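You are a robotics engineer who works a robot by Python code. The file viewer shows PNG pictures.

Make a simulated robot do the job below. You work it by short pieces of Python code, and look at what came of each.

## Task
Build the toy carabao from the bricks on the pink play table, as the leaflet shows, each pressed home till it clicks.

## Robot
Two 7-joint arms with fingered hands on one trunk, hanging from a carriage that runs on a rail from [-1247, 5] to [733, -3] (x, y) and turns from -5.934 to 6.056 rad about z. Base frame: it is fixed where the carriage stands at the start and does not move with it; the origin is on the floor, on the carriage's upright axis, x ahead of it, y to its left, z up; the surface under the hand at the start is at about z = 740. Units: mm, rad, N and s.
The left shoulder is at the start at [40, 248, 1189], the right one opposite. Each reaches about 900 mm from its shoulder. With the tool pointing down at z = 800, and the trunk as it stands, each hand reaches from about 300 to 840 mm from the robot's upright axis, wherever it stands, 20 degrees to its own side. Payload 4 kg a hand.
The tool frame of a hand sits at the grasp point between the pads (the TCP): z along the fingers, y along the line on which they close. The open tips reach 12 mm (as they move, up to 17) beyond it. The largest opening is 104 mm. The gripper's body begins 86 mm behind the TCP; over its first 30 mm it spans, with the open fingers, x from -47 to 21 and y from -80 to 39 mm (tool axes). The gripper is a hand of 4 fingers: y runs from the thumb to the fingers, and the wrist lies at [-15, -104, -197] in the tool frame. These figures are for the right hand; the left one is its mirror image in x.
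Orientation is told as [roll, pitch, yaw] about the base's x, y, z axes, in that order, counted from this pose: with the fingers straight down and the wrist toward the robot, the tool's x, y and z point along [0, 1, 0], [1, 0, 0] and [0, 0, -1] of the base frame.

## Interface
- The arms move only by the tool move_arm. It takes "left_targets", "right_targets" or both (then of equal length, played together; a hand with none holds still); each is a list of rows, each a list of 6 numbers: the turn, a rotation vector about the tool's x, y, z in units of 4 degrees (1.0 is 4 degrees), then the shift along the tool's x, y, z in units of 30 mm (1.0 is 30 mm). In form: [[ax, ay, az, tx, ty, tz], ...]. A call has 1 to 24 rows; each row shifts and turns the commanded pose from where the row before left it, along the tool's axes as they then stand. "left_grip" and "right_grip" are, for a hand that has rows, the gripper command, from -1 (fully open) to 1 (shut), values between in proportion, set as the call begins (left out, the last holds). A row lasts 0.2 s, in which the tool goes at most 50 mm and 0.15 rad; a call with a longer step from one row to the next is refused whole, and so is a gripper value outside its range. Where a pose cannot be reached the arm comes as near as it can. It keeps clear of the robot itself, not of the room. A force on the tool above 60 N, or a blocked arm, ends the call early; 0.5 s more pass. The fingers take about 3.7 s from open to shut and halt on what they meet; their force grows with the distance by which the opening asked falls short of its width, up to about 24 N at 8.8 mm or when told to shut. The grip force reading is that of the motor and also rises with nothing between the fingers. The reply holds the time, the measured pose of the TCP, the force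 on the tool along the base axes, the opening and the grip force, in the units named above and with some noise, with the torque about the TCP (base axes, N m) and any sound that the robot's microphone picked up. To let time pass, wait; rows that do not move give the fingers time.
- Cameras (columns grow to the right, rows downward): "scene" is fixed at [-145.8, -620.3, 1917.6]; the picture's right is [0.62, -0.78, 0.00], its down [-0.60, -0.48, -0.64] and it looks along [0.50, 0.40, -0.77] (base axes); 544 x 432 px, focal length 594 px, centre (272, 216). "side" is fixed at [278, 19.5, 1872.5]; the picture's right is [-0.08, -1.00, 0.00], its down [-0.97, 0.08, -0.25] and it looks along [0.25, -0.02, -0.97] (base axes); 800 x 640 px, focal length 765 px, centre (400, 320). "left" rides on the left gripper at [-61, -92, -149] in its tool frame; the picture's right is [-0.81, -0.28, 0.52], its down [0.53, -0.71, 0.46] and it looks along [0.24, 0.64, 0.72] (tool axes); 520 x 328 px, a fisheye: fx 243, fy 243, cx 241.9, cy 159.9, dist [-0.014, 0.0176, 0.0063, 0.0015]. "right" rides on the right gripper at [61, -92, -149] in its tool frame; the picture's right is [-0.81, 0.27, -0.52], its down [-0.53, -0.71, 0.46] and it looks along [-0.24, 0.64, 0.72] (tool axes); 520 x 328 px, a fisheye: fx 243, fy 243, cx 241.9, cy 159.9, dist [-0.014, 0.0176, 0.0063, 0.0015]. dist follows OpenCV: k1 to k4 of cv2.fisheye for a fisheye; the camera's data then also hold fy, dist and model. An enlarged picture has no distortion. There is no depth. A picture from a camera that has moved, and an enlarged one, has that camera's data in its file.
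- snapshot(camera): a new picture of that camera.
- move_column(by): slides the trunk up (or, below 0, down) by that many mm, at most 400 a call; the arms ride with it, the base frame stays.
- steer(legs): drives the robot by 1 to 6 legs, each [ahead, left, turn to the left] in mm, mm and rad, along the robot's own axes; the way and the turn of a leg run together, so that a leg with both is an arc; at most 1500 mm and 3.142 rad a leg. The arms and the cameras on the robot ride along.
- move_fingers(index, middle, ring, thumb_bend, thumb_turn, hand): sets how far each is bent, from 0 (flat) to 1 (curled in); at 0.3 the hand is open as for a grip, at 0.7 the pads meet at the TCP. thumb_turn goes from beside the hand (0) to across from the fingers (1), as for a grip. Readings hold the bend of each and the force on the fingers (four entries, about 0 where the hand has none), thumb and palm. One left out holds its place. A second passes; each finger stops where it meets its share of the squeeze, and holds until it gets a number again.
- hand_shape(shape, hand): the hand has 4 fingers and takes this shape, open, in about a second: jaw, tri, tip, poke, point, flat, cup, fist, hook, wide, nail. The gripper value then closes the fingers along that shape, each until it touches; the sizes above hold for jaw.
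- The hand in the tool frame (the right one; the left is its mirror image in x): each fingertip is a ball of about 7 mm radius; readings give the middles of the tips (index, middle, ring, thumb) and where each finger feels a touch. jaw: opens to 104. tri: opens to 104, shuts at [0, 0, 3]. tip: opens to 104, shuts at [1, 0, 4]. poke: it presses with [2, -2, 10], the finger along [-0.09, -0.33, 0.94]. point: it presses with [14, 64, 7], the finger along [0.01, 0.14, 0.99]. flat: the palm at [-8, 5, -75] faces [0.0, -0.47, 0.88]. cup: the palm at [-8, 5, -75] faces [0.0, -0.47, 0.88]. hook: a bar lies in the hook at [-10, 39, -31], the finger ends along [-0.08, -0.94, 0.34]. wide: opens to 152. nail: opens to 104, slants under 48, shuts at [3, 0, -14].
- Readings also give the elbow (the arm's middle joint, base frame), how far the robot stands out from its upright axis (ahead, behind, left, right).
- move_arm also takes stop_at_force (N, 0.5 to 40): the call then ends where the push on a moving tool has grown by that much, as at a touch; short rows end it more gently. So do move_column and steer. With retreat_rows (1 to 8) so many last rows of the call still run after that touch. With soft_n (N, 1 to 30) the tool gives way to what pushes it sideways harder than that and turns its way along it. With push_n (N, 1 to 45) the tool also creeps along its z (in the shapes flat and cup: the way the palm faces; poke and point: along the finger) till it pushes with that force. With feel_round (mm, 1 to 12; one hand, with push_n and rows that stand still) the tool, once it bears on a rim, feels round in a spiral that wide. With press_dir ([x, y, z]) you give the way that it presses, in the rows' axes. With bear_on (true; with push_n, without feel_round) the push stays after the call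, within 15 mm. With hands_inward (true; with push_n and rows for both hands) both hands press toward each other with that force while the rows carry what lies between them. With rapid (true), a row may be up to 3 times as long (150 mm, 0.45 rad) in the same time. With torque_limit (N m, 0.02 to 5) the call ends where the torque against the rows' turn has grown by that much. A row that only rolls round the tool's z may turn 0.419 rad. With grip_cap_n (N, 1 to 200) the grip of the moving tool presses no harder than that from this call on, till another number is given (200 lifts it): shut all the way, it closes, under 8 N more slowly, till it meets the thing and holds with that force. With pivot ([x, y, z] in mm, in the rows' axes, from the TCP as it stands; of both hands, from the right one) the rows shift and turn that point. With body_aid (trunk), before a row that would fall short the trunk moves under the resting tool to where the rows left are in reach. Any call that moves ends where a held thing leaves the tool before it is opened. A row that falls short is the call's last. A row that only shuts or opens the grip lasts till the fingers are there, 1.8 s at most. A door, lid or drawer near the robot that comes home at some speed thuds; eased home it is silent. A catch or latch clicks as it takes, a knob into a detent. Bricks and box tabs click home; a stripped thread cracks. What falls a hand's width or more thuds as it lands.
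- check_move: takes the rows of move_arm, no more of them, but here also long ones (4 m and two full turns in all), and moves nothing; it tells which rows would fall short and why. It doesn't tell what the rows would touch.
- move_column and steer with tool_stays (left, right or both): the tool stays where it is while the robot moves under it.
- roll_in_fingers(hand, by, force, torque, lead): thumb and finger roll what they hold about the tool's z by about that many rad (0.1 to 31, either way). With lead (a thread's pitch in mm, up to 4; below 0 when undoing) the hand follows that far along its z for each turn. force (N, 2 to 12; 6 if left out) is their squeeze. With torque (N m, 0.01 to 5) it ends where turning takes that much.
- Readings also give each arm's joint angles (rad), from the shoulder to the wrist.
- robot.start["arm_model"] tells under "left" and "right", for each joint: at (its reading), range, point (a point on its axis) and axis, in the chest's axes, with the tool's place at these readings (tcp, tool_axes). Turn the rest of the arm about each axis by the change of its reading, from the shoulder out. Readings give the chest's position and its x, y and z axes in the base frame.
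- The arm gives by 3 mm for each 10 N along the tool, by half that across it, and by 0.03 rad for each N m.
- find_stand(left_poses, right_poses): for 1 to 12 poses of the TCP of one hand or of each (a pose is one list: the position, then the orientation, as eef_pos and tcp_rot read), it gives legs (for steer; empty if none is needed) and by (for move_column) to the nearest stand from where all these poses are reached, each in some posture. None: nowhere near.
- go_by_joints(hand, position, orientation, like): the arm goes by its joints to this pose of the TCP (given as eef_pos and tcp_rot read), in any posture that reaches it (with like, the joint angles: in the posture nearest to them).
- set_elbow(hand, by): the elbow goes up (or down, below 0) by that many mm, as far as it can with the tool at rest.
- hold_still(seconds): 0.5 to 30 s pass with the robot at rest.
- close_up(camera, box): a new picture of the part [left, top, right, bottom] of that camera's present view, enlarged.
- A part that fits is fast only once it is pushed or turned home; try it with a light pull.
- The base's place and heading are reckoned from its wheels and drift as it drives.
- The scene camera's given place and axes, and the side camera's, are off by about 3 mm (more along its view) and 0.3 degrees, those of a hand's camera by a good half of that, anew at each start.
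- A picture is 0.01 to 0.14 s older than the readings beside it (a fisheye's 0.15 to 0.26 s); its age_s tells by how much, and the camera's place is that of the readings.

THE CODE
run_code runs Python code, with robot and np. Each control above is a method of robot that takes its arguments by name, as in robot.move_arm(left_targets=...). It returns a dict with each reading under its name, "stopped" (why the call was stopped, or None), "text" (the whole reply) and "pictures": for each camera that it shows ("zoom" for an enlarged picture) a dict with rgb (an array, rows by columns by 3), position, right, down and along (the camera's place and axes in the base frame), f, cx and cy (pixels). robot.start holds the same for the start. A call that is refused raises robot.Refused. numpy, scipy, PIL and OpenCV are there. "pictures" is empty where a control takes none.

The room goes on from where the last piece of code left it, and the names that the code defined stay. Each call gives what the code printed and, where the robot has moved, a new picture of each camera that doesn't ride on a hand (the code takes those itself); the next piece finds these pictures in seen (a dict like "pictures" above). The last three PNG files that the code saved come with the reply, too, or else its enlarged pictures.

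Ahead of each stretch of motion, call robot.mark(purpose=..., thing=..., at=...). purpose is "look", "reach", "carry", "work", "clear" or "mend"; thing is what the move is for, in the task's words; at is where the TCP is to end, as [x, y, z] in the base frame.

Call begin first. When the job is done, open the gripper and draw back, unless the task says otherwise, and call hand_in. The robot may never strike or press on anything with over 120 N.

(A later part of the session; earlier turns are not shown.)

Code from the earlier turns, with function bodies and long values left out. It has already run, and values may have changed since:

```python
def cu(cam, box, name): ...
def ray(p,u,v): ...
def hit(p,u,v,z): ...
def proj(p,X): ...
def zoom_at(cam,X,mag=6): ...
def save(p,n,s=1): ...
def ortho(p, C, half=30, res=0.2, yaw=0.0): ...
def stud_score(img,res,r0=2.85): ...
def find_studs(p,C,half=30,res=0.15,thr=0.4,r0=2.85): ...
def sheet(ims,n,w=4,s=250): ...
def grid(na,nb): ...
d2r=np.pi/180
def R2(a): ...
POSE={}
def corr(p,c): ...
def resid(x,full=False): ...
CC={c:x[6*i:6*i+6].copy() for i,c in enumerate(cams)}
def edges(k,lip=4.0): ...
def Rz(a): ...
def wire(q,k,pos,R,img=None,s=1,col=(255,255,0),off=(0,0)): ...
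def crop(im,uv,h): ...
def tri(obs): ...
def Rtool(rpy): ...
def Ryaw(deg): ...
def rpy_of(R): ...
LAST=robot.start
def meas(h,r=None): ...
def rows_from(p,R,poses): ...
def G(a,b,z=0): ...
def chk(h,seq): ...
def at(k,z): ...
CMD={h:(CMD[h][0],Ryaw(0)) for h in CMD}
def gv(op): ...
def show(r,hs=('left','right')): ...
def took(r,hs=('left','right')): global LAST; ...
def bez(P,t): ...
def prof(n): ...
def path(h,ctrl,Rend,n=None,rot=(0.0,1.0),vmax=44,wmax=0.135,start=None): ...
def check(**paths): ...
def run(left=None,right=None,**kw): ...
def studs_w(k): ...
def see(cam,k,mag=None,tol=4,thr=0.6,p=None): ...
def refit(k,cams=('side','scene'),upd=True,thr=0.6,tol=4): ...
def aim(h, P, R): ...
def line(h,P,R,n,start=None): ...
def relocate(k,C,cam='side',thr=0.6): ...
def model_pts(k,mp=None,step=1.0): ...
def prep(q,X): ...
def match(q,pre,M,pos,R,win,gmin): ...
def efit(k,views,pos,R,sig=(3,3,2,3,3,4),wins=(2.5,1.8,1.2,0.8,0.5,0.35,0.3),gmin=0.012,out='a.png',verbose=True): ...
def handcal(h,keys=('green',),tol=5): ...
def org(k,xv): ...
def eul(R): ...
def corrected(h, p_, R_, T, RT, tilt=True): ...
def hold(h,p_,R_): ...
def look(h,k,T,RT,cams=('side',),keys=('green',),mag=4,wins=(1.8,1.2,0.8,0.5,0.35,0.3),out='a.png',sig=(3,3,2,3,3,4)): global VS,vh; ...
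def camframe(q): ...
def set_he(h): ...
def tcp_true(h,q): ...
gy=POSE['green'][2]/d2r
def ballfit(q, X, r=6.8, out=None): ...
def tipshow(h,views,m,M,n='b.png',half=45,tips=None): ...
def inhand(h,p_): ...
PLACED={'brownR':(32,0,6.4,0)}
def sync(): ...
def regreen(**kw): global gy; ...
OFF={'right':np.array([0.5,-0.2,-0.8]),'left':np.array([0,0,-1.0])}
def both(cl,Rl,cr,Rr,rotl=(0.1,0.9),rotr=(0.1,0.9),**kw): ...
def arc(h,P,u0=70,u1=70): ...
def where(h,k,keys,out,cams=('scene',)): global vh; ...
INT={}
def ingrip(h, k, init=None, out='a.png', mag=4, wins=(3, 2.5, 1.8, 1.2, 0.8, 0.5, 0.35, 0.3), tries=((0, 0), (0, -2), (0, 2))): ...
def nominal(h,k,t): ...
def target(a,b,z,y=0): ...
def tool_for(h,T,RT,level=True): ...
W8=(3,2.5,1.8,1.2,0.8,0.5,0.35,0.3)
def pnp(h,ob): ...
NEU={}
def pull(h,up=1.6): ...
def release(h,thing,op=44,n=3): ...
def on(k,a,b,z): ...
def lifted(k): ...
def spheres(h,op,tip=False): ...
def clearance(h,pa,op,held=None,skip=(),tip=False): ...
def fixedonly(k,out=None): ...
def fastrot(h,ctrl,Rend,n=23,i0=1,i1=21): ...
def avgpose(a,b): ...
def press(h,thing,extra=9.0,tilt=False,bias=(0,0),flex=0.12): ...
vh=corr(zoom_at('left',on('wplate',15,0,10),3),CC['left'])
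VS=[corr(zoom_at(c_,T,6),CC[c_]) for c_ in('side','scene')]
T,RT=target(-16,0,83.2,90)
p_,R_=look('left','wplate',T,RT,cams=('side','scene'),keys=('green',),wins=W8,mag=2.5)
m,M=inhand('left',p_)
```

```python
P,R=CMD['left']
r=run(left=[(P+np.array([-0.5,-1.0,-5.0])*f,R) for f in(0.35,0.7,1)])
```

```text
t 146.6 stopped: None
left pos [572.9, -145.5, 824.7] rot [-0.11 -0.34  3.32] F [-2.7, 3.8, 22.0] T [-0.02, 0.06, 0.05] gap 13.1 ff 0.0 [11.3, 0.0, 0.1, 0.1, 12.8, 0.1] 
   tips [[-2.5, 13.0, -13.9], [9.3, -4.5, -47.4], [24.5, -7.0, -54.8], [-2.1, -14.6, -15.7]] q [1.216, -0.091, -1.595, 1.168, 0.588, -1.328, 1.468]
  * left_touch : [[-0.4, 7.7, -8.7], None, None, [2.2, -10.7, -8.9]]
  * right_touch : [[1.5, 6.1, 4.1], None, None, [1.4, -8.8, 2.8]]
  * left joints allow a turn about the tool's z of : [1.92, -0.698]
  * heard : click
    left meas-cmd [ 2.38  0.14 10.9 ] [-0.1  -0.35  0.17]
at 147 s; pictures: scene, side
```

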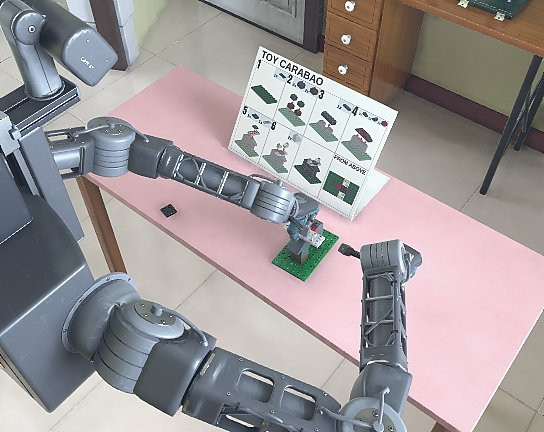

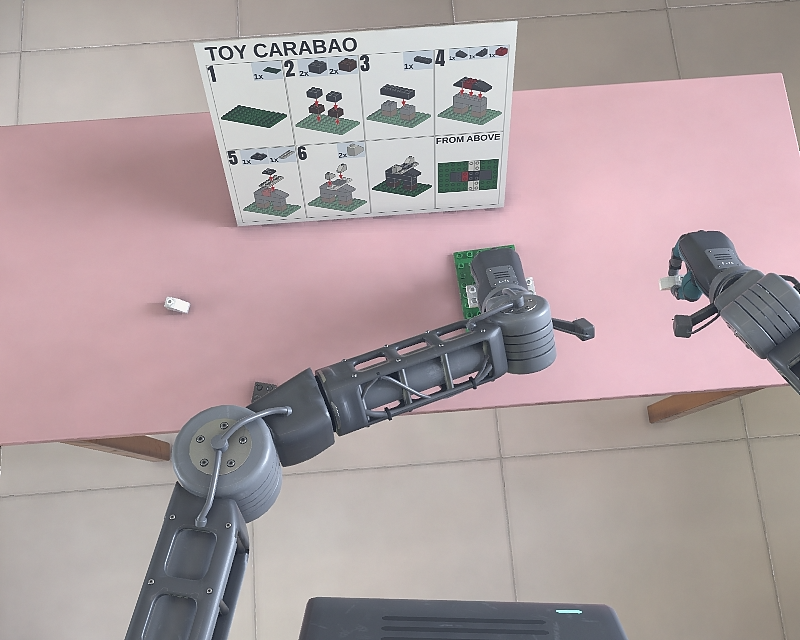

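```python
regreen(); T,RT=target(-16,0,83.2,90)
VS=[corr(zoom_at(c_,T,6),CC[c_]) for c_ in('side','scene')]
p_,R_,n=efit('wplate',VS,T+[0,0,0.2],RT,wins=(2,1.2,0.8,0.5,0.3),out='a.png'); print(p_-T,eul(R_@RT.T))
```

```text
green side 7 [0.02 0.16]
  green scene 32 [-0.01 -0.07]
green change [0. 0.] -0.0
fit wplate dx [ 0.09 -0.06 -0.11 -0.04 -0.18 -0.11] sd [0.03 0.02 0.04 0.06 0.1  0.03] inliers [(199, 681), (315, 681)]
[ 0.1  -0.06  0.09] [-0.04 -0.18 -0.11]
at 147 s; pictures: a.png
```

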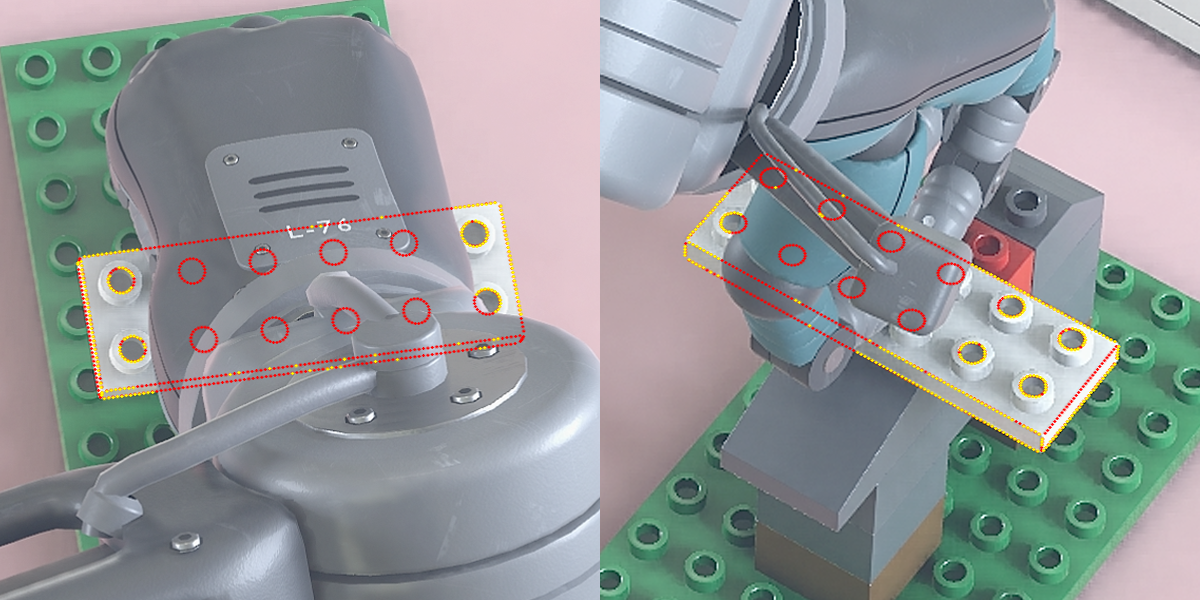

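```python
PLACED['wplate']=(-16,0,83.2,90); sync()
refit('black',cams=('scene',),thr=0.5,tol=6); print(POSE['black'][:2],POSE['black'][2]/d2r)
OFF['left']=np.array([-0.5,-0.6,2.3])
RL=Ryaw(POSE['black'][2]/d2r); PL=at('black',-2.3)-OFF['left']-RL@np.array([-1.2,0,0])
l0=NEU['left'][0]+[0,0,3]; st=(l0,CMD['left'][1])
pl=[(CMD['left'][0]*0.6+l0*0.4,st[1]),st]+path('left',[l0+[0,0,25],l0+[0,10,40],l0+[0,20,40],PL+[0,0,85],PL+[0,0,75],PL+[0,0,40],PL],RL,start=st,rot=(0.1,0.85)); pl.append(pl[-1])
print(np.array([a[0] for a in pl]))
robot.mark(purpose='reach',thing='black 2x2 plate',at=PL.tolist())
if check(left=pl): r=run(left=pl,left_grip=gv(43))
```

```text
black scene 4 [ 2.46 -0.7 ]
black change [ 2.46 -0.7 ] -1.41
[468.44 207.01] -13.790517685280198
[[ 571.27 -145.66  820.8 ]
 [ 572.4  -145.68  831.3 ]
 [ 572.4  -145.59  834.91]
 [ 571.76 -141.04  849.31]
 [ 564.93 -113.38  857.52]
 [ 554.16  -74.8   856.16]
 [ 542.71  -35.27  851.74]
 [ 531.13    4.03  845.85]
 [ 519.47   43.12  838.84]
 [ 507.8    81.98  830.67]
 [ 496.16  120.49  820.92]
 [ 484.7   158.19  808.43]
 [ 474.72  190.85  790.82]
 [ 469.77  206.99  766.24]
 [ 469.23  208.74  746.65]
 [ 469.22  208.78  737.3 ]
 [ 469.22  208.78  734.9 ]
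 [ 469.22  208.78  734.9 ]]
check: 18 rows; every row is in reach
t 150.4 stopped: None
left pos [468.9, 208.9, 735.5] rot [  0.06  -0.17 -14.09] F [0.6, -1.3, 1.0] T [-0.01, -0.01, 0.01] gap 43.1 ff 0.1 [0.0, 0.0, 0.0, 0.1, 0.0, 0.1] 
   tips [[-0.6, 29.4, -12.8], [9.3, -4.5, -47.4], [24.5, -7.0, -54.8], [-0.5, -28.4, -14.3]] q [1.045, 1.049, -1.728, 1.997, 0.365, -0.805, 1.237]
  * right_touch : [[2.6, 5.7, 4.7], None, None, [0.8, -10.1, 2.6]]
  * left joints allow a turn about the tool's z of : [0.524, -2.269]
    left meas-cmd [-0.32  0.12  0.6 ] [ 0.01 -0.18 -0.3 ]
at 150 s; pictures: scene, side, 790_zoom.png
```

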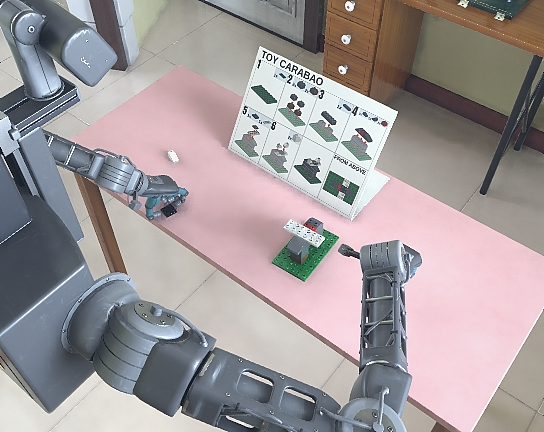

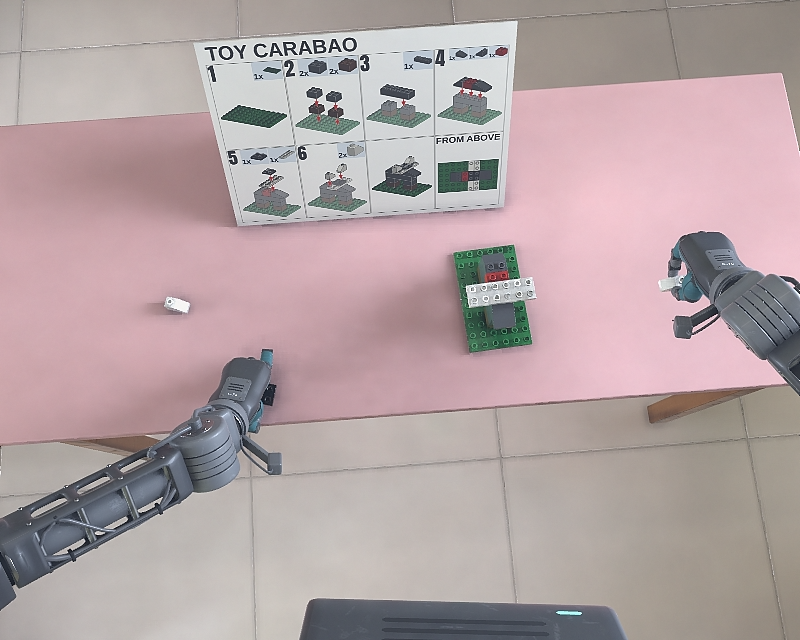

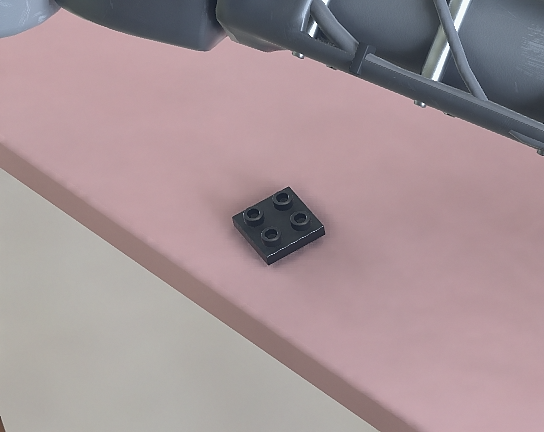

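```python
regreen(); refit('black',cams=('scene',),thr=0.5,upd=False)
c=handcal('left',('black',)); vh=corr(zoom_at('left',at('black',10),3),c); mL,ML=inhand('left',at('black',0))
tipshow('left',[vh,corr(zoom_at('scene',mL,6),CC['scene'])],mL,ML,'a.png',55)
ingrip('right','wsR',None,'b.png')
```

```text
green side 33 [0.02 0.05]
  green scene 32 [ 0.01 -0.07]
green change [0.02 0.01] -0.0
  black scene 4 [-0.07  0.01]
black change [-0.07  0.01] -0.1
pnp left 4 c [-1.13  1.26  0.08 -0.01  0.02  0.05] rms 0.021
true tcp [467.3  209.08 735.64] [ -0.09  -0.12 -14.05] in hand [-1.73  1.61 -3.86] true-cmd [-1.92  0.3   0.74]
fit wsR dx [ 0.03 -0.01 -0.05  0.07  0.03  0.06] sd [0.2  0.1  0.35 0.3  0.25 0.22] inliers [(109, 211)]
right wsR in hand [ 3.15 -3.65 18.12] rot vs nominal (tool axes) [ 0.12  0.66 -1.92]
at 150 s; pictures: a.png, b.png
```

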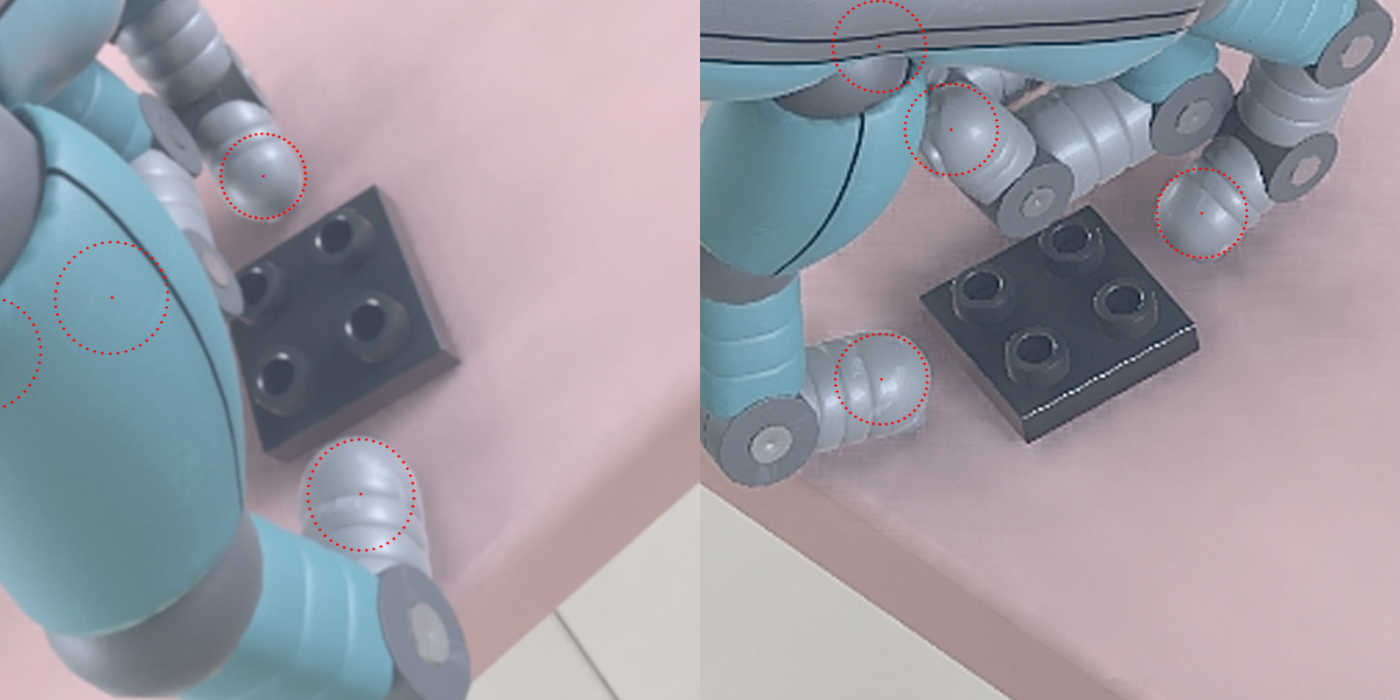

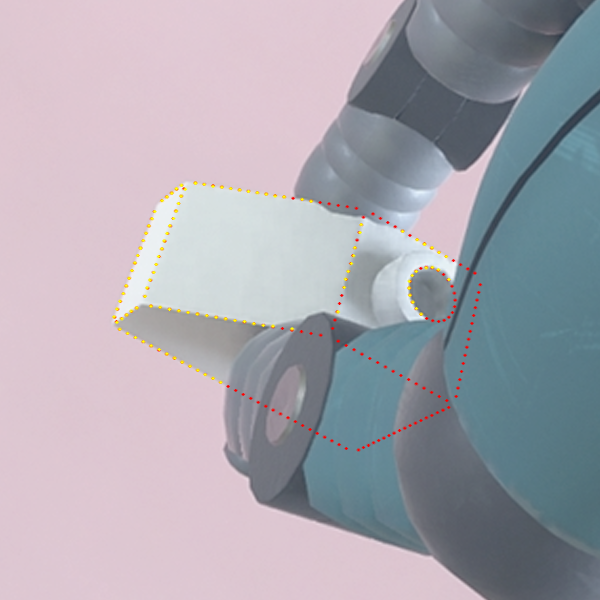

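```python
PL,RL=CMD['left']; PL=PL+RL@np.array([-0.3,1.4,2.2])
r=run(left=[(PL+[0,0,1.1],RL),(PL,RL)])
if 0.8<r['left_ft_force'][2]<7: r=run(left=[CMD['left']],left_grip=1.0,grip_cap_n=8)
```

```text
t 151.2 stopped: None
left pos [469.0, 208.5, 733.3] rot [  0.06  -0.23 -13.98] F [-0.7, -0.1, 0.9] T [-0.02, -0.05, -0.01] gap 42.9 ff 0.1 [1.4, 0.0, 0.1, 0.0, 0.0, 0.0] 
   tips [[-1.7, 28.0, -14.2], [9.3, -4.5, -47.4], [24.5, -7.0, -54.8], [-0.5, -28.4, -14.3]] q [1.044, 1.045, -1.726, 1.991, 0.363, -0.803, 1.237]
  * left_touch : [[-5.4, 25.2, -5.8], None, None, None]
  * right_touch : [[1.8, 6.2, 3.8], None, None, [0.9, -10.2, 2.8]]
  * left joints allow a turn about the tool's z of : [0.524, -2.269]
    left meas-cmd [-1.51  0.35  0.6 ] [ 0.   -0.24 -0.19]
t 152.7 stopped: None
left pos [469.0, 208.4, 733.6] rot [  0.06  -0.17 -14.09] F [0.1, 0.8, 3.1] T [0.05, 0.01, -0.04] gap 25.6 ff 8.8 [7.7, 0.0, 0.1, 0.0, 8.3, 0.0] 
   tips [[-1.9, 19.8, -13.6], [9.3, -4.5, -52.6], [24.6, -6.6, -59.5], [-1.6, -23.0, -14.2]] q [1.044, 1.044, -1.728, 1.991, 0.365, -0.803, 1.237]
  * left_mean force : [0.08, 0.18, 1.25]
  * left_touch : [[0.0, 14.5, -9.6], None, None, [-0.3, -16.8, -9.1]]
  * right_mean force : [0.0, 0.06, 0.1]
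  * right_touch : [[2.3, 5.9, 4.3], None, None, [1.6, -10.1, 2.3]]
  * left joints allow a turn about the tool's z of : [0.524, -2.269]
    left meas-cmd [-1.51  0.25  0.9 ] [ 0.01 -0.18 -0.3 ]
at 153 s; pictures: scene, side
```

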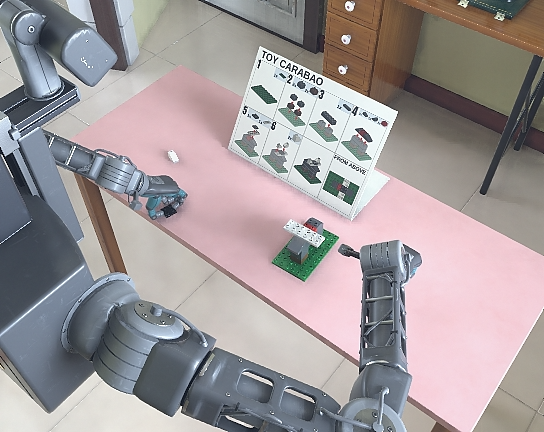

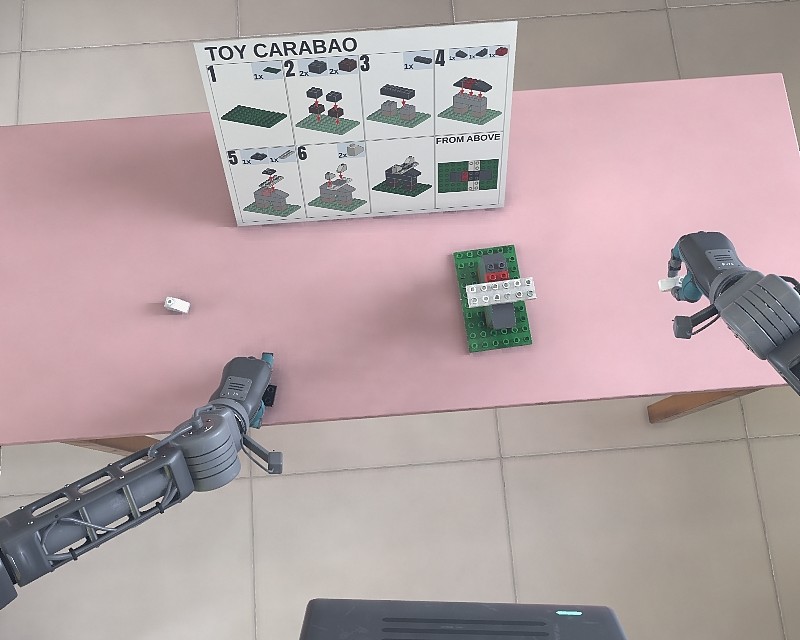

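```python
ingrip('left','black',nominal('left','black',[-1.5,-1,-5]),'a.png')
save(zoom_at('scene',at('black',8),8),'b.png',1.5)
```

```text
fit black dx [ 0.    0.01  0.01  0.06 -0.05  0.03] sd [0.14 0.04 0.18 0.23 0.17 0.13] inliers [(149, 297)]
left black in hand [-1.81 -0.37 -5.27] rot vs nominal (tool axes) [0.09 0.07 0.25]
at 153 s; pictures: a.png, b.png
```

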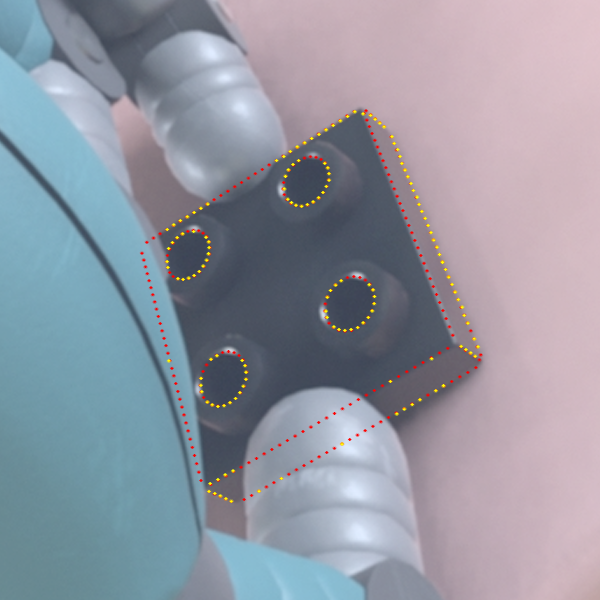

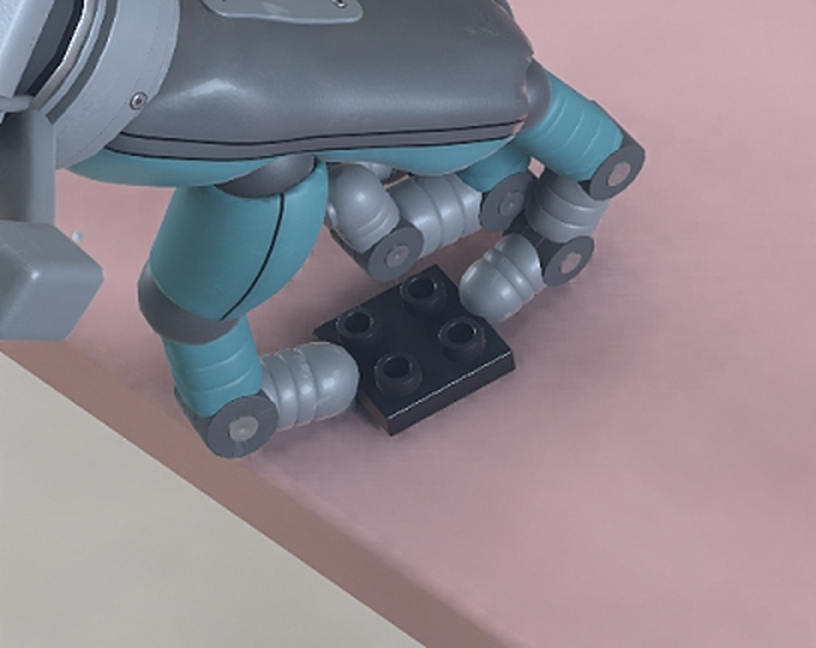

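```python
OFF['left']=np.array([-1.1,0.2,-0.1])
INT['left']=(INT['left'][0]+[0,0,0.7],INT['left'][1])
T,RT=target(-16,0,89.6,0); P,R=tool_for('left',T+[0,0,8.5],RT); print(P,rpy_of(R)/d2r)
l0,RL=CMD['left']; st=(l0+[0,0,12],RL); l1=st[0]
pl=[(l0+[0,0,5],RL),st]+path('left',[l1+[0,0,60],l1+[10,-10,115],P+[-20,120,40],P+[0,0,36],P+[0,0,18],P],R,rot=(0.05,0.85),vmax=42,start=st); pl+=[pl[-1]]*3
print(np.array([a[0] for a in pl]))
robot.mark(purpose='carry',thing='black 2x2 plate',at=(P-[0,0,8.5]).tolist())
if check(left=pl): r=run(left=pl)
```

```text
[ 573.56 -146.85  833.13] [0.   0.   3.44]
[[ 470.51  208.15  737.7 ]
 [ 470.51  208.15  744.7 ]
 [ 470.53  208.14  748.28]
 [ 471.08  207.17  763.56]
 [ 475.33  197.12  791.36]
 [ 485.55  168.92  817.12]
 [ 497.41  133.23  833.61]
 [ 509.29   95.43  844.58]
 [ 520.92   56.72  852.15]
 [ 532.22   17.51  857.24]
 [ 543.14  -22.03  860.2 ]
 [ 553.62  -61.74  860.97]
 [ 562.87  -98.85  859.02]
 [ 569.61 -127.85  853.78]
 [ 573.07 -144.25  844.27]
 [ 573.56 -146.82  835.51]
 [ 573.56 -146.85  833.13]
 [ 573.56 -146.85  833.13]
 [ 573.56 -146.85  833.13]
 [ 573.56 -146.85  833.13]]
check: 20 rows; every row is in reach
t 157.1 stopped: None
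left pos [574.3, -144.8, 833.2] rot [-0.17  0.06  3.27] F [0.4, 0.9, 0.1] T [0.0, 0.0, -0.01] gap 25.4 ff 7.9 [8.7, 0.1, 0.1, 0.0, 8.8, 0.0] 
   tips [[-1.8, 19.6, -13.5], [9.2, -1.8, -59.1], [25.2, -3.5, -66.2], [-1.1, -21.9, -13.9]] q [1.229, -0.084, -1.585, 1.178, 0.606, -1.339, 1.457]
  * left_mean force : [0.01, -0.02, -0.12]
  * left_touch : [[1.2, 15.0, -9.5], None, None, [1.0, -16.9, -9.5]]
  * right_mean force : [-0.13, 0.31, 0.27]
  * right_touch : [[1.6, 6.7, 4.8], None, None, [0.1, -9.9, 3.1]]
  * left joints allow a turn about the tool's z of : [1.92, -0.698]
    left meas-cmd [0.74 2.05 0.07] [-0.17  0.05 -0.18]
at 157 s; pictures: scene, side
```

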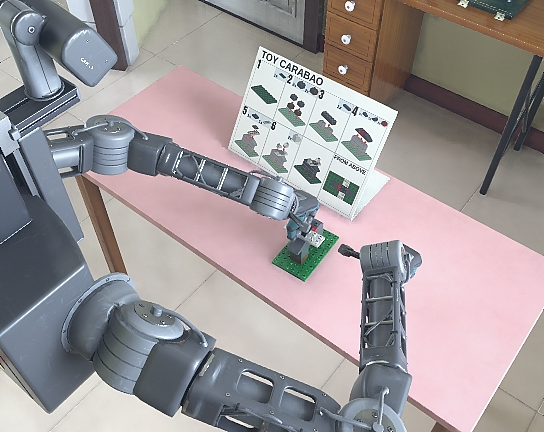

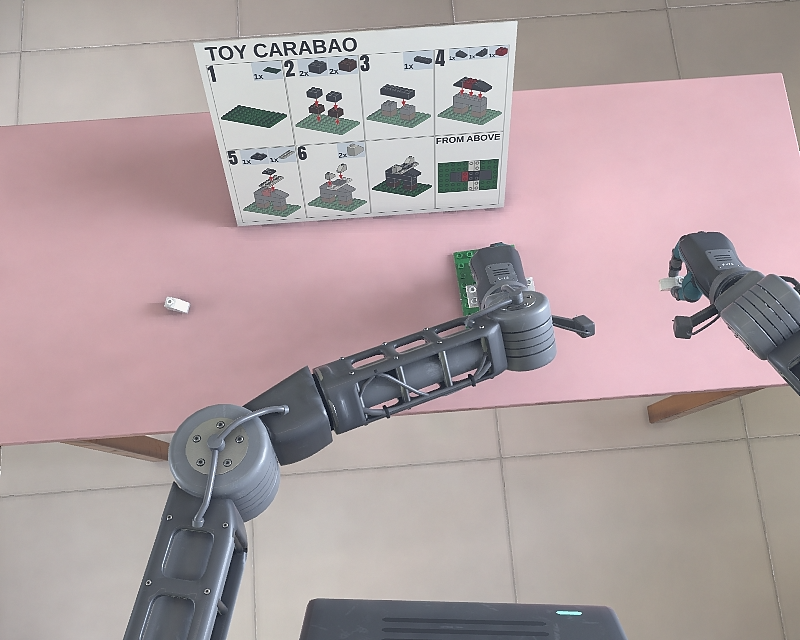

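```python
regreen(); T,RT=target(-16,0,89.6,0)
ingrip('left','black',None,None)
p_,R_=look('left','black',T,RT,cams=('scene',),keys=('green','wplate'),wins=W8); m,M=inhand('left',p_)
cr=handcal('right',('green','wplate','slope2')); vr=corr(zoom_at('right',T,6),cr)
p2,R2_,n=efit('black',[vh,vr],p_,R_,wins=(1.5,1,0.6,0.4,0.3),out='b.png'); print(p2-T,eul(R2_@RT.T))
```

```text
green side 6 [0.01 0.15]
  green scene 32 [-0.01 -0.07]
green change [-0.   -0.01] 0.01
fit black dx [ 0.04  0.02 -0.05  0.03  0.   -0.  ] sd [0.13 0.08 0.2  0.22 0.21 0.11] inliers [(171, 297)]
left black in hand [-0.81  0.21 -3.54] rot vs nominal (tool axes) [0.17 5.88 0.3 ]
pnp left 47 c [-0.31  1.67 -0.66  0.12  0.17 -0.03] rms 0.086
fit black dx [-1.56 -0.16  0.35 -0.35  0.02  0.02] sd [0.13 0.08 0.19 0.22 0.2  0.11] inliers [(177, 297)]
  hand only: off [0.79 2.73 7.98] rot [ 5.4   0.7  -0.44]
fit black dx [-0.11 -0.01  0.11  0.25  0.34 -0.05] sd [0.12 0.08 0.19 0.2  0.19 0.1 ] inliers [(169, 297), (64, 297)]
  all: off [0.67 2.73 8.1 ] rot [ 5.64  1.04 -0.49]
  in hand [-0.89 -1.49 -4.  ]
true tcp [ 572.67 -145.04  833.57] [-0.44  0.09  3.25] in hand [-0.76  0.16 -3.62] true-cmd [-0.9   1.81  0.44]
pnp right 64 c [ 1.09  0.93  1.69  0.03  0.03 -0.01] rms 0.099
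fit black dx [-0.63 -0.38  0.93 -0.57 -0.2  -0.1 ] sd [0.03 0.03 0.04 0.08 0.11 0.08] inliers [(142, 297), (158, 297)]
[0.04 2.32 9.02] [ 5.08  0.82 -0.59]
at 157 s; pictures: a.png, b.png
```

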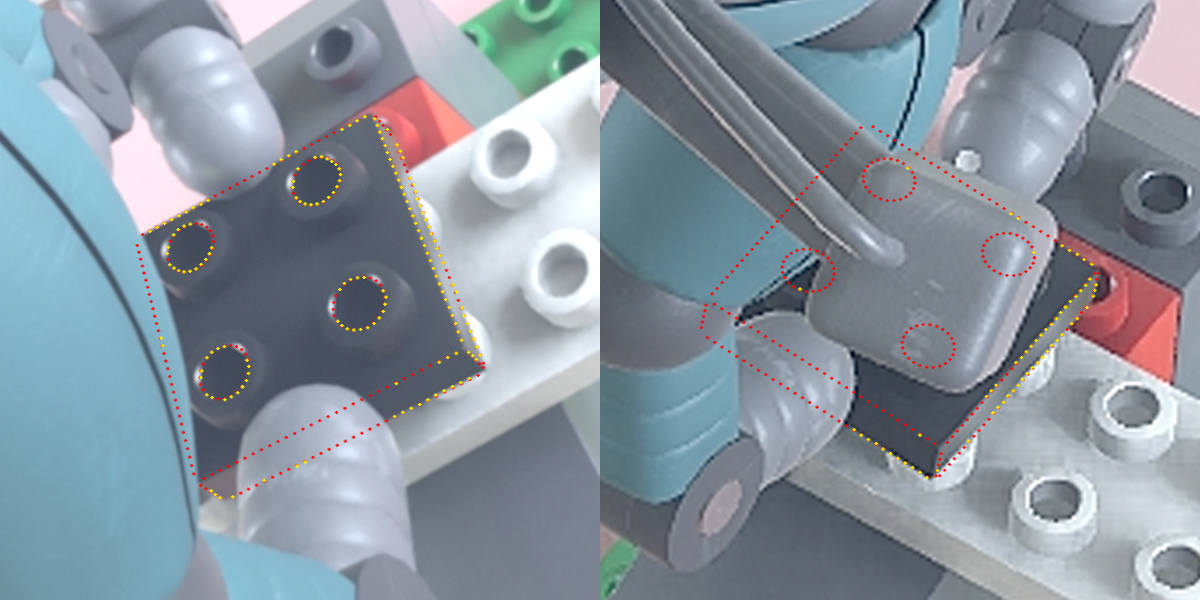

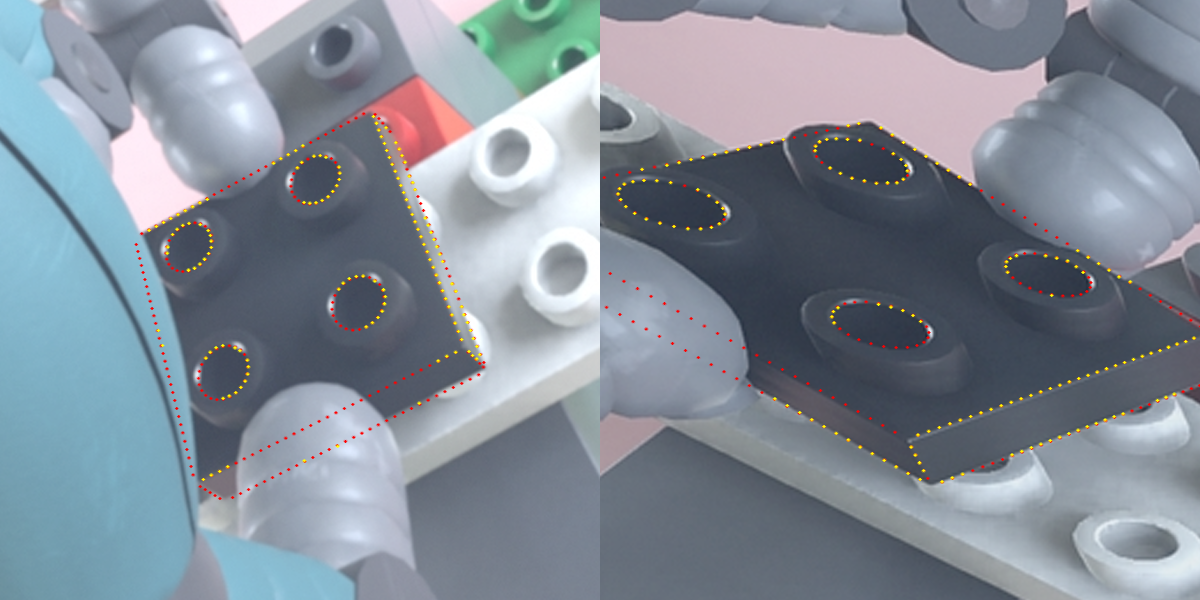

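```python
p_,R_=p2,R2_; hold('left',p_,R_)
P,R=corrected('left',p_,R_,T+[0,0,5.3],RT,tilt=True)
r=run(left=line('left',P,R,3)+[(P,R)]*2)
```

```text
t 158.4 stopped: None
left pos [574.1, -148.1, 829.1] rot [-4.93 -0.34  4.01] F [0.3, -0.7, 0.7] T [0.0, 0.0, -0.02] gap 25.4 ff 8.1 [8.7, 0.0, 0.0, 0.0, 8.9, 0.1] 
   tips [[-1.8, 19.6, -13.5], [9.2, -1.8, -59.1], [25.2, -3.5, -66.2], [-1.1, -21.9, -13.9]] q [1.203, -0.044, -1.571, 1.229, 0.572, -1.29, 1.517]
  * left_mean force : [-0.22, -0.26, -0.24]
  * left_touch : [[1.0, 15.1, -8.8], None, None, [1.0, -16.9, -8.9]]
  * right_mean force : [0.18, -0.13, 0.08]
  * right_touch : [[2.7, 5.9, 3.8], None, None, [0.5, -9.3, 2.7]]
  * left joints allow a turn about the tool's z of : [1.92, -0.698]
    left meas-cmd [ 0.52  1.48 -0.23] [ 0.19  0.13 -0.08]
at 158 s; pictures: scene, side
```

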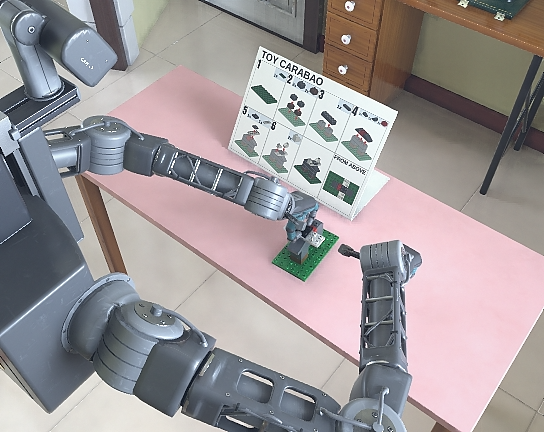

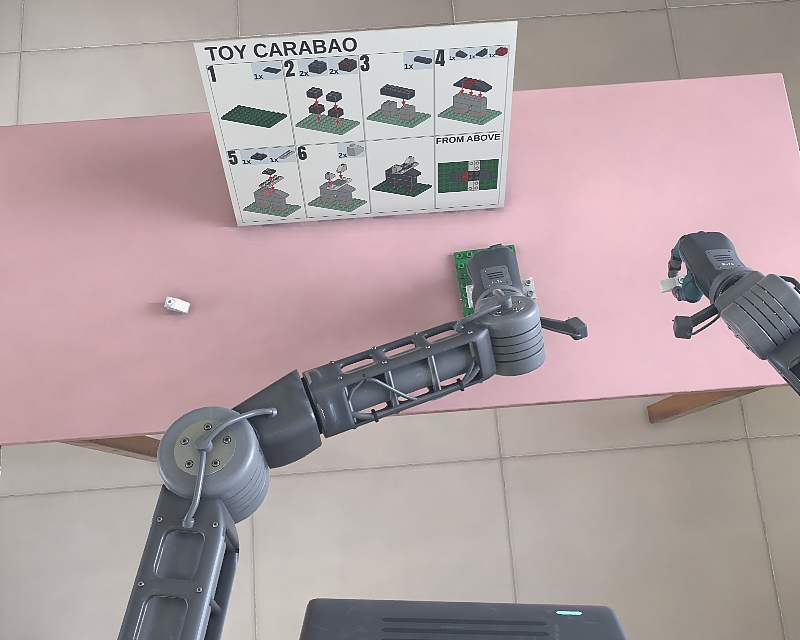

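```python
def look2(k,T,RT,init,keysL=('green','wplate'),keysR=('green','wplate','slope2'),magr=5):
    global vh,vr
    vh=corr(zoom_at('left',T+[0,0,8],4),handcal('left',keysL)); vr=corr(zoom_at('right',T+[0,0,8],magr),handcal('right',keysR))
    p1,R1,n=efit(k,[vh,vr],*init,wins=W8,out='a.png'); print('off',p1-T,'rot',eul(R1@RT.T)); return p1,R1
regreen(); T,RT=target(-16,0,89.6,0)
p_,R_=look2('black',T,RT,(T+[0,0,5.3],RT)); m,M=inhand('left',p_)
```

```text
green side 5 [0.02 0.1 ]
  green scene 32 [-0.01 -0.06]
green change [ 0.   -0.01] 0.0
pnp left 44 c [-1.51  2.17 -0.49  0.09  0.11 -0.12] rms 0.08
pnp right 65 c [ 1.26  0.88  1.69  0.03  0.03 -0.02] rms 0.105
fit black dx [-1.03 -0.17  0.7   1.37 -0.22 -1.66] sd [0.03 0.03 0.03 0.08 0.1  0.07] inliers [(139, 297), (178, 297)]
off [-1.02 -0.09  6.  ] rot [ 1.37 -0.2  -1.66]
true tcp [ 571.71 -148.35  830.71] [-5.24 -0.32  3.95] in hand [-0.61 -0.52 -4.36] true-cmd [-1.86  1.24  1.38]
at 158 s; pictures: a.png
```

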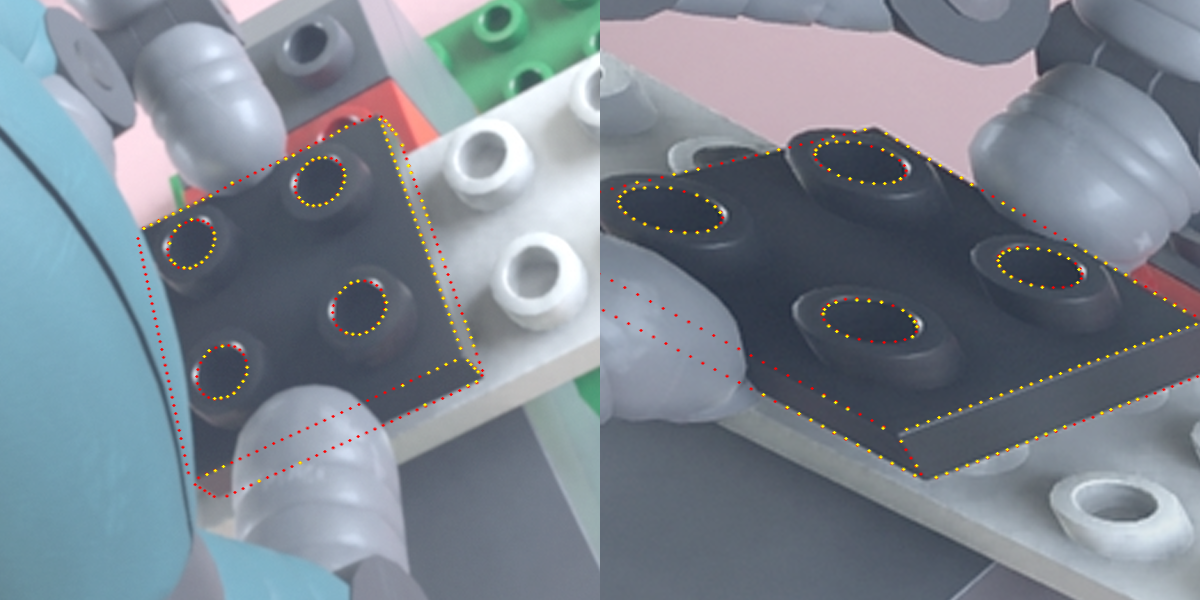

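```python
P,R=corrected('left',p_,R_,T,Rz((gy-0.4)*d2r),tilt=False); NEU['left']=(P,R)
robot.mark(purpose='work',thing='black 2x2 plate',at=P.tolist())
r=run(left=[(P+[0,0,z],R) for z in(5.3,4.6,3.8,2.8,1.6)])
```

```text
t 159.6 stopped: None
left pos [573.7, -147.8, 827.0] rot [-4.98 -0.34  5.33] F [-0.8, 0.3, 4.1] T [0.01, -0.02, 0.04] gap 25.7 ff 7.9 [9.3, 0.0, 0.0, 0.0, 9.6, 0.1] 
   tips [[-1.8, 19.6, -13.5], [9.2, -1.8, -59.1], [25.2, -3.5, -66.2], [-0.4, -22.5, -14.2]] q [1.197, -0.054, -1.569, 1.21, 0.564, -1.297, 1.534]
  * left_touch : [[1.6, 15.2, -9.4], None, None, [2.1, -16.9, -9.1]]
  * right_touch : [[2.0, 5.3, 3.7], None, None, [1.1, -9.7, 4.3]]
  * left joints allow a turn about the tool's z of : [2.094, -0.698]
    left meas-cmd [-0.88  1.63  2.07] [ 0.13  0.13 -0.03]
at 160 s; pictures: scene, side
```

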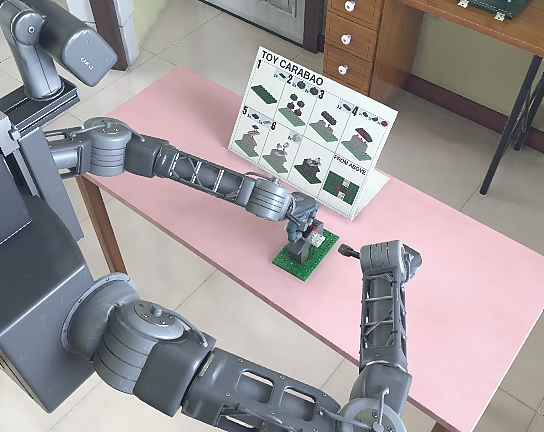

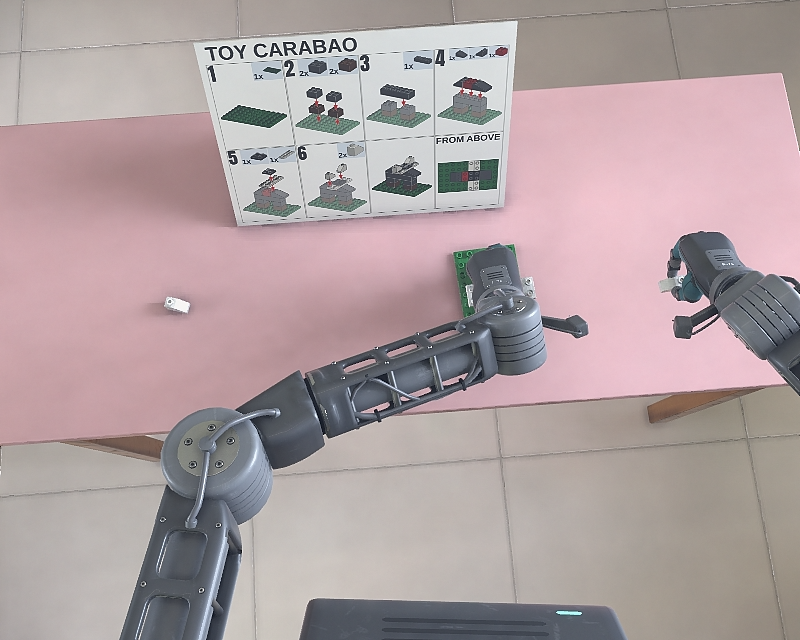

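```python
regreen(); T,RT=target(-16,0,89.6,0)
p_,R_=look2('black',T,RT,(T+[0,0,3.5],RT)); m,M=inhand('left',p_)
```

```text
green side 6 [0.73 0.04]
  green scene 32 [0.64 0.03]
green change [0.67 0.05] -0.06
pnp left 44 c [-0.31  2.25 -0.36  0.03  0.28 -0.07] rms 0.079
pnp right 64 c [ 0.89  0.95  1.28  0.02  0.1  -0.04] rms 0.105
fit black dx [-0.08  0.17 -0.16 -1.16 -0.25 -0.34] sd [0.03 0.03 0.04 0.08 0.11 0.07] inliers [(146, 297), (161, 297)]
off [-0.07  0.1   3.34] rot [-1.16 -0.25 -0.34]
true tcp [ 573.33 -148.04  827.81] [-5.28 -0.32  5.2 ] in hand [-0.67 -0.53 -4.59] true-cmd [-1.25  1.38  2.88]
at 160 s; pictures: a.png
```

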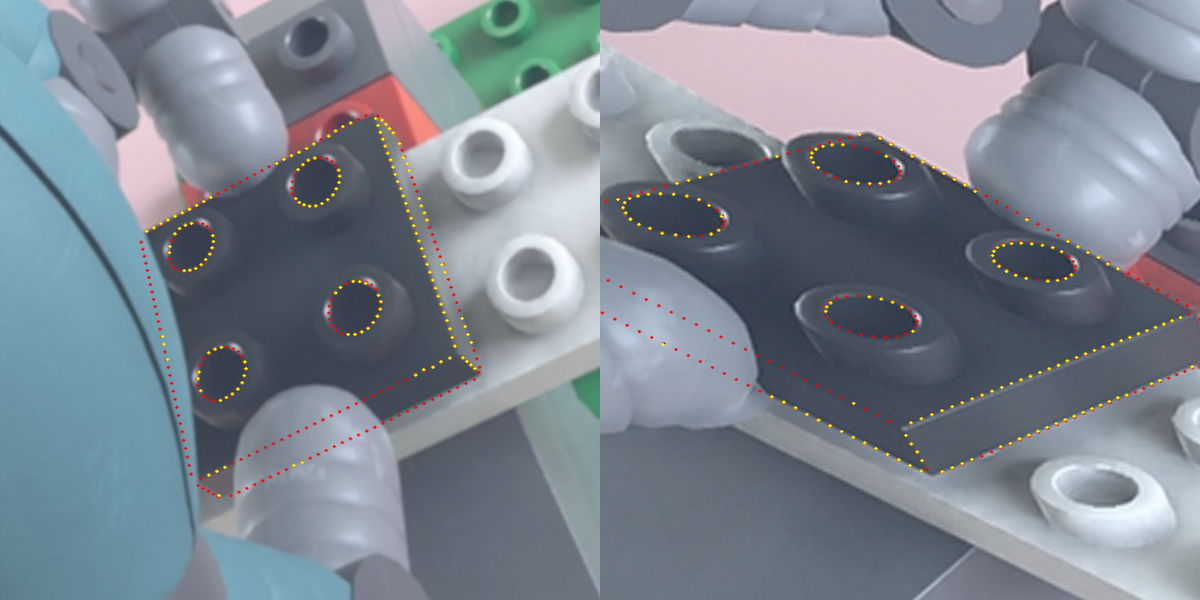

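```python
P,R=NEU['left']; u=np.array([0.8,-0.6,0])
r=run(left=[(P+[0,0,z]-u*0.15*max(0,1.6-z),R) for z in(0.6,-1,-3,-5.5,-8,-10.5)],left_grip=1.0,grip_cap_n=16)
```

```text
t 161.0 stopped: None
left pos [576.6, -149.2, 820.6] rot [-5.27 -0.57  5.33] F [-3.1, 0.9, 17.5] T [-0.03, 0.07, 0.05] gap 26.8 ff 15.9 [20.9, 0.0, 0.0, 0.0, 29.5, 0.0] 
   tips [[-2.9, 18.7, -14.3], [9.2, -1.8, -59.1], [25.2, -3.5, -66.2], [-0.5, -20.6, -17.0]] q [1.199, -0.056, -1.592, 1.204, 0.564, -1.278, 1.555]
  * left_touch : [[-2.1, 14.9, -13.9], None, None, [0.7, -16.5, -14.2]]
  * right_touch : [[1.0, 5.6, 3.5], None, None, [1.2, -10.7, 2.5]]
  * left joints allow a turn about the tool's z of : [1.92, -0.698]
    left meas-cmd [ 3.47 -0.86  7.77] [-0.13 -0.12 -0.03]
at 161 s; pictures: scene, side
```

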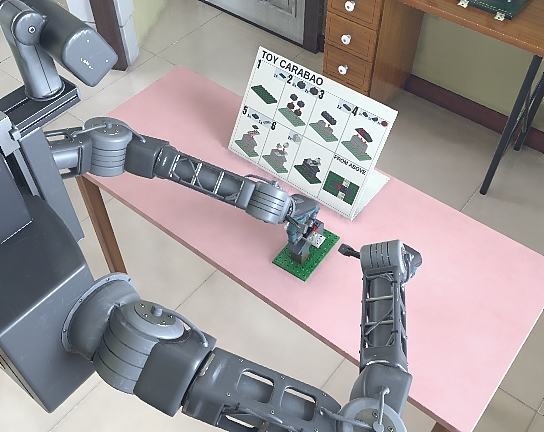

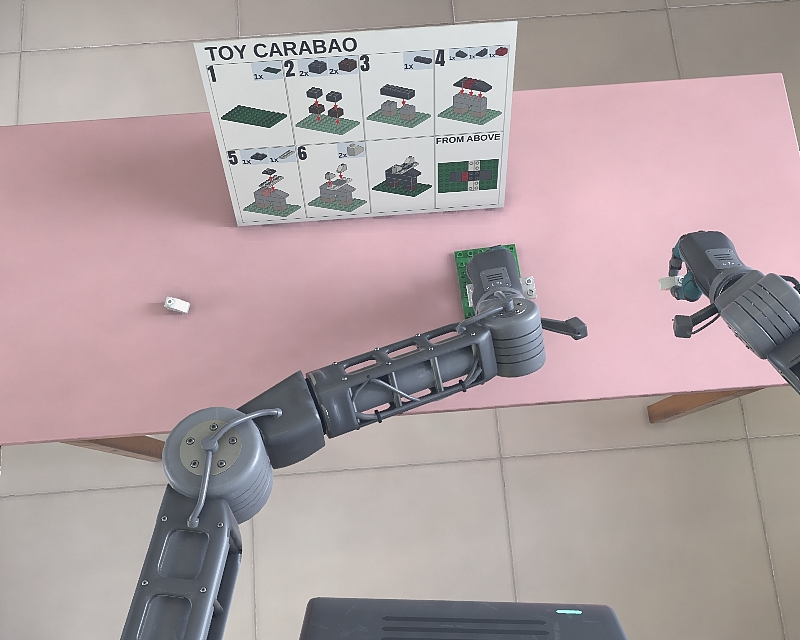

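```python
regreen(); T,RT=target(-16,0,89.6,0)
p_,R_=look2('black',T,RT,(T+[0,0,0.5],RT)); m,M=inhand('left',p_)
```

```text
green side 7 [ 0.71 -1.  ]
  green scene 33 [ 0.46 -0.73]
green change [ 0.55 -0.89] -0.27
pnp left 44 c [-0.68  1.   -0.14  0.05  0.08 -0.09] rms 0.082
pnp right 64 c [0.11 0.26 1.98 0.11 0.18 0.01] rms 0.093
fit black dx [-0.02  0.44  0.96 -5.51  0.33  0.07] sd [0.03 0.03 0.04 0.08 0.1  0.08] inliers [(134, 297), (178, 297)]
off [-0.04  0.13  1.47] rot [-5.51  0.34  0.05]
true tcp [ 573.47 -148.97  821.37] [-5.56 -0.61  5.33] in hand [-1.03 -0.01 -9.14] true-cmd [ 0.34 -0.63  8.55]
at 161 s; pictures: a.png
```

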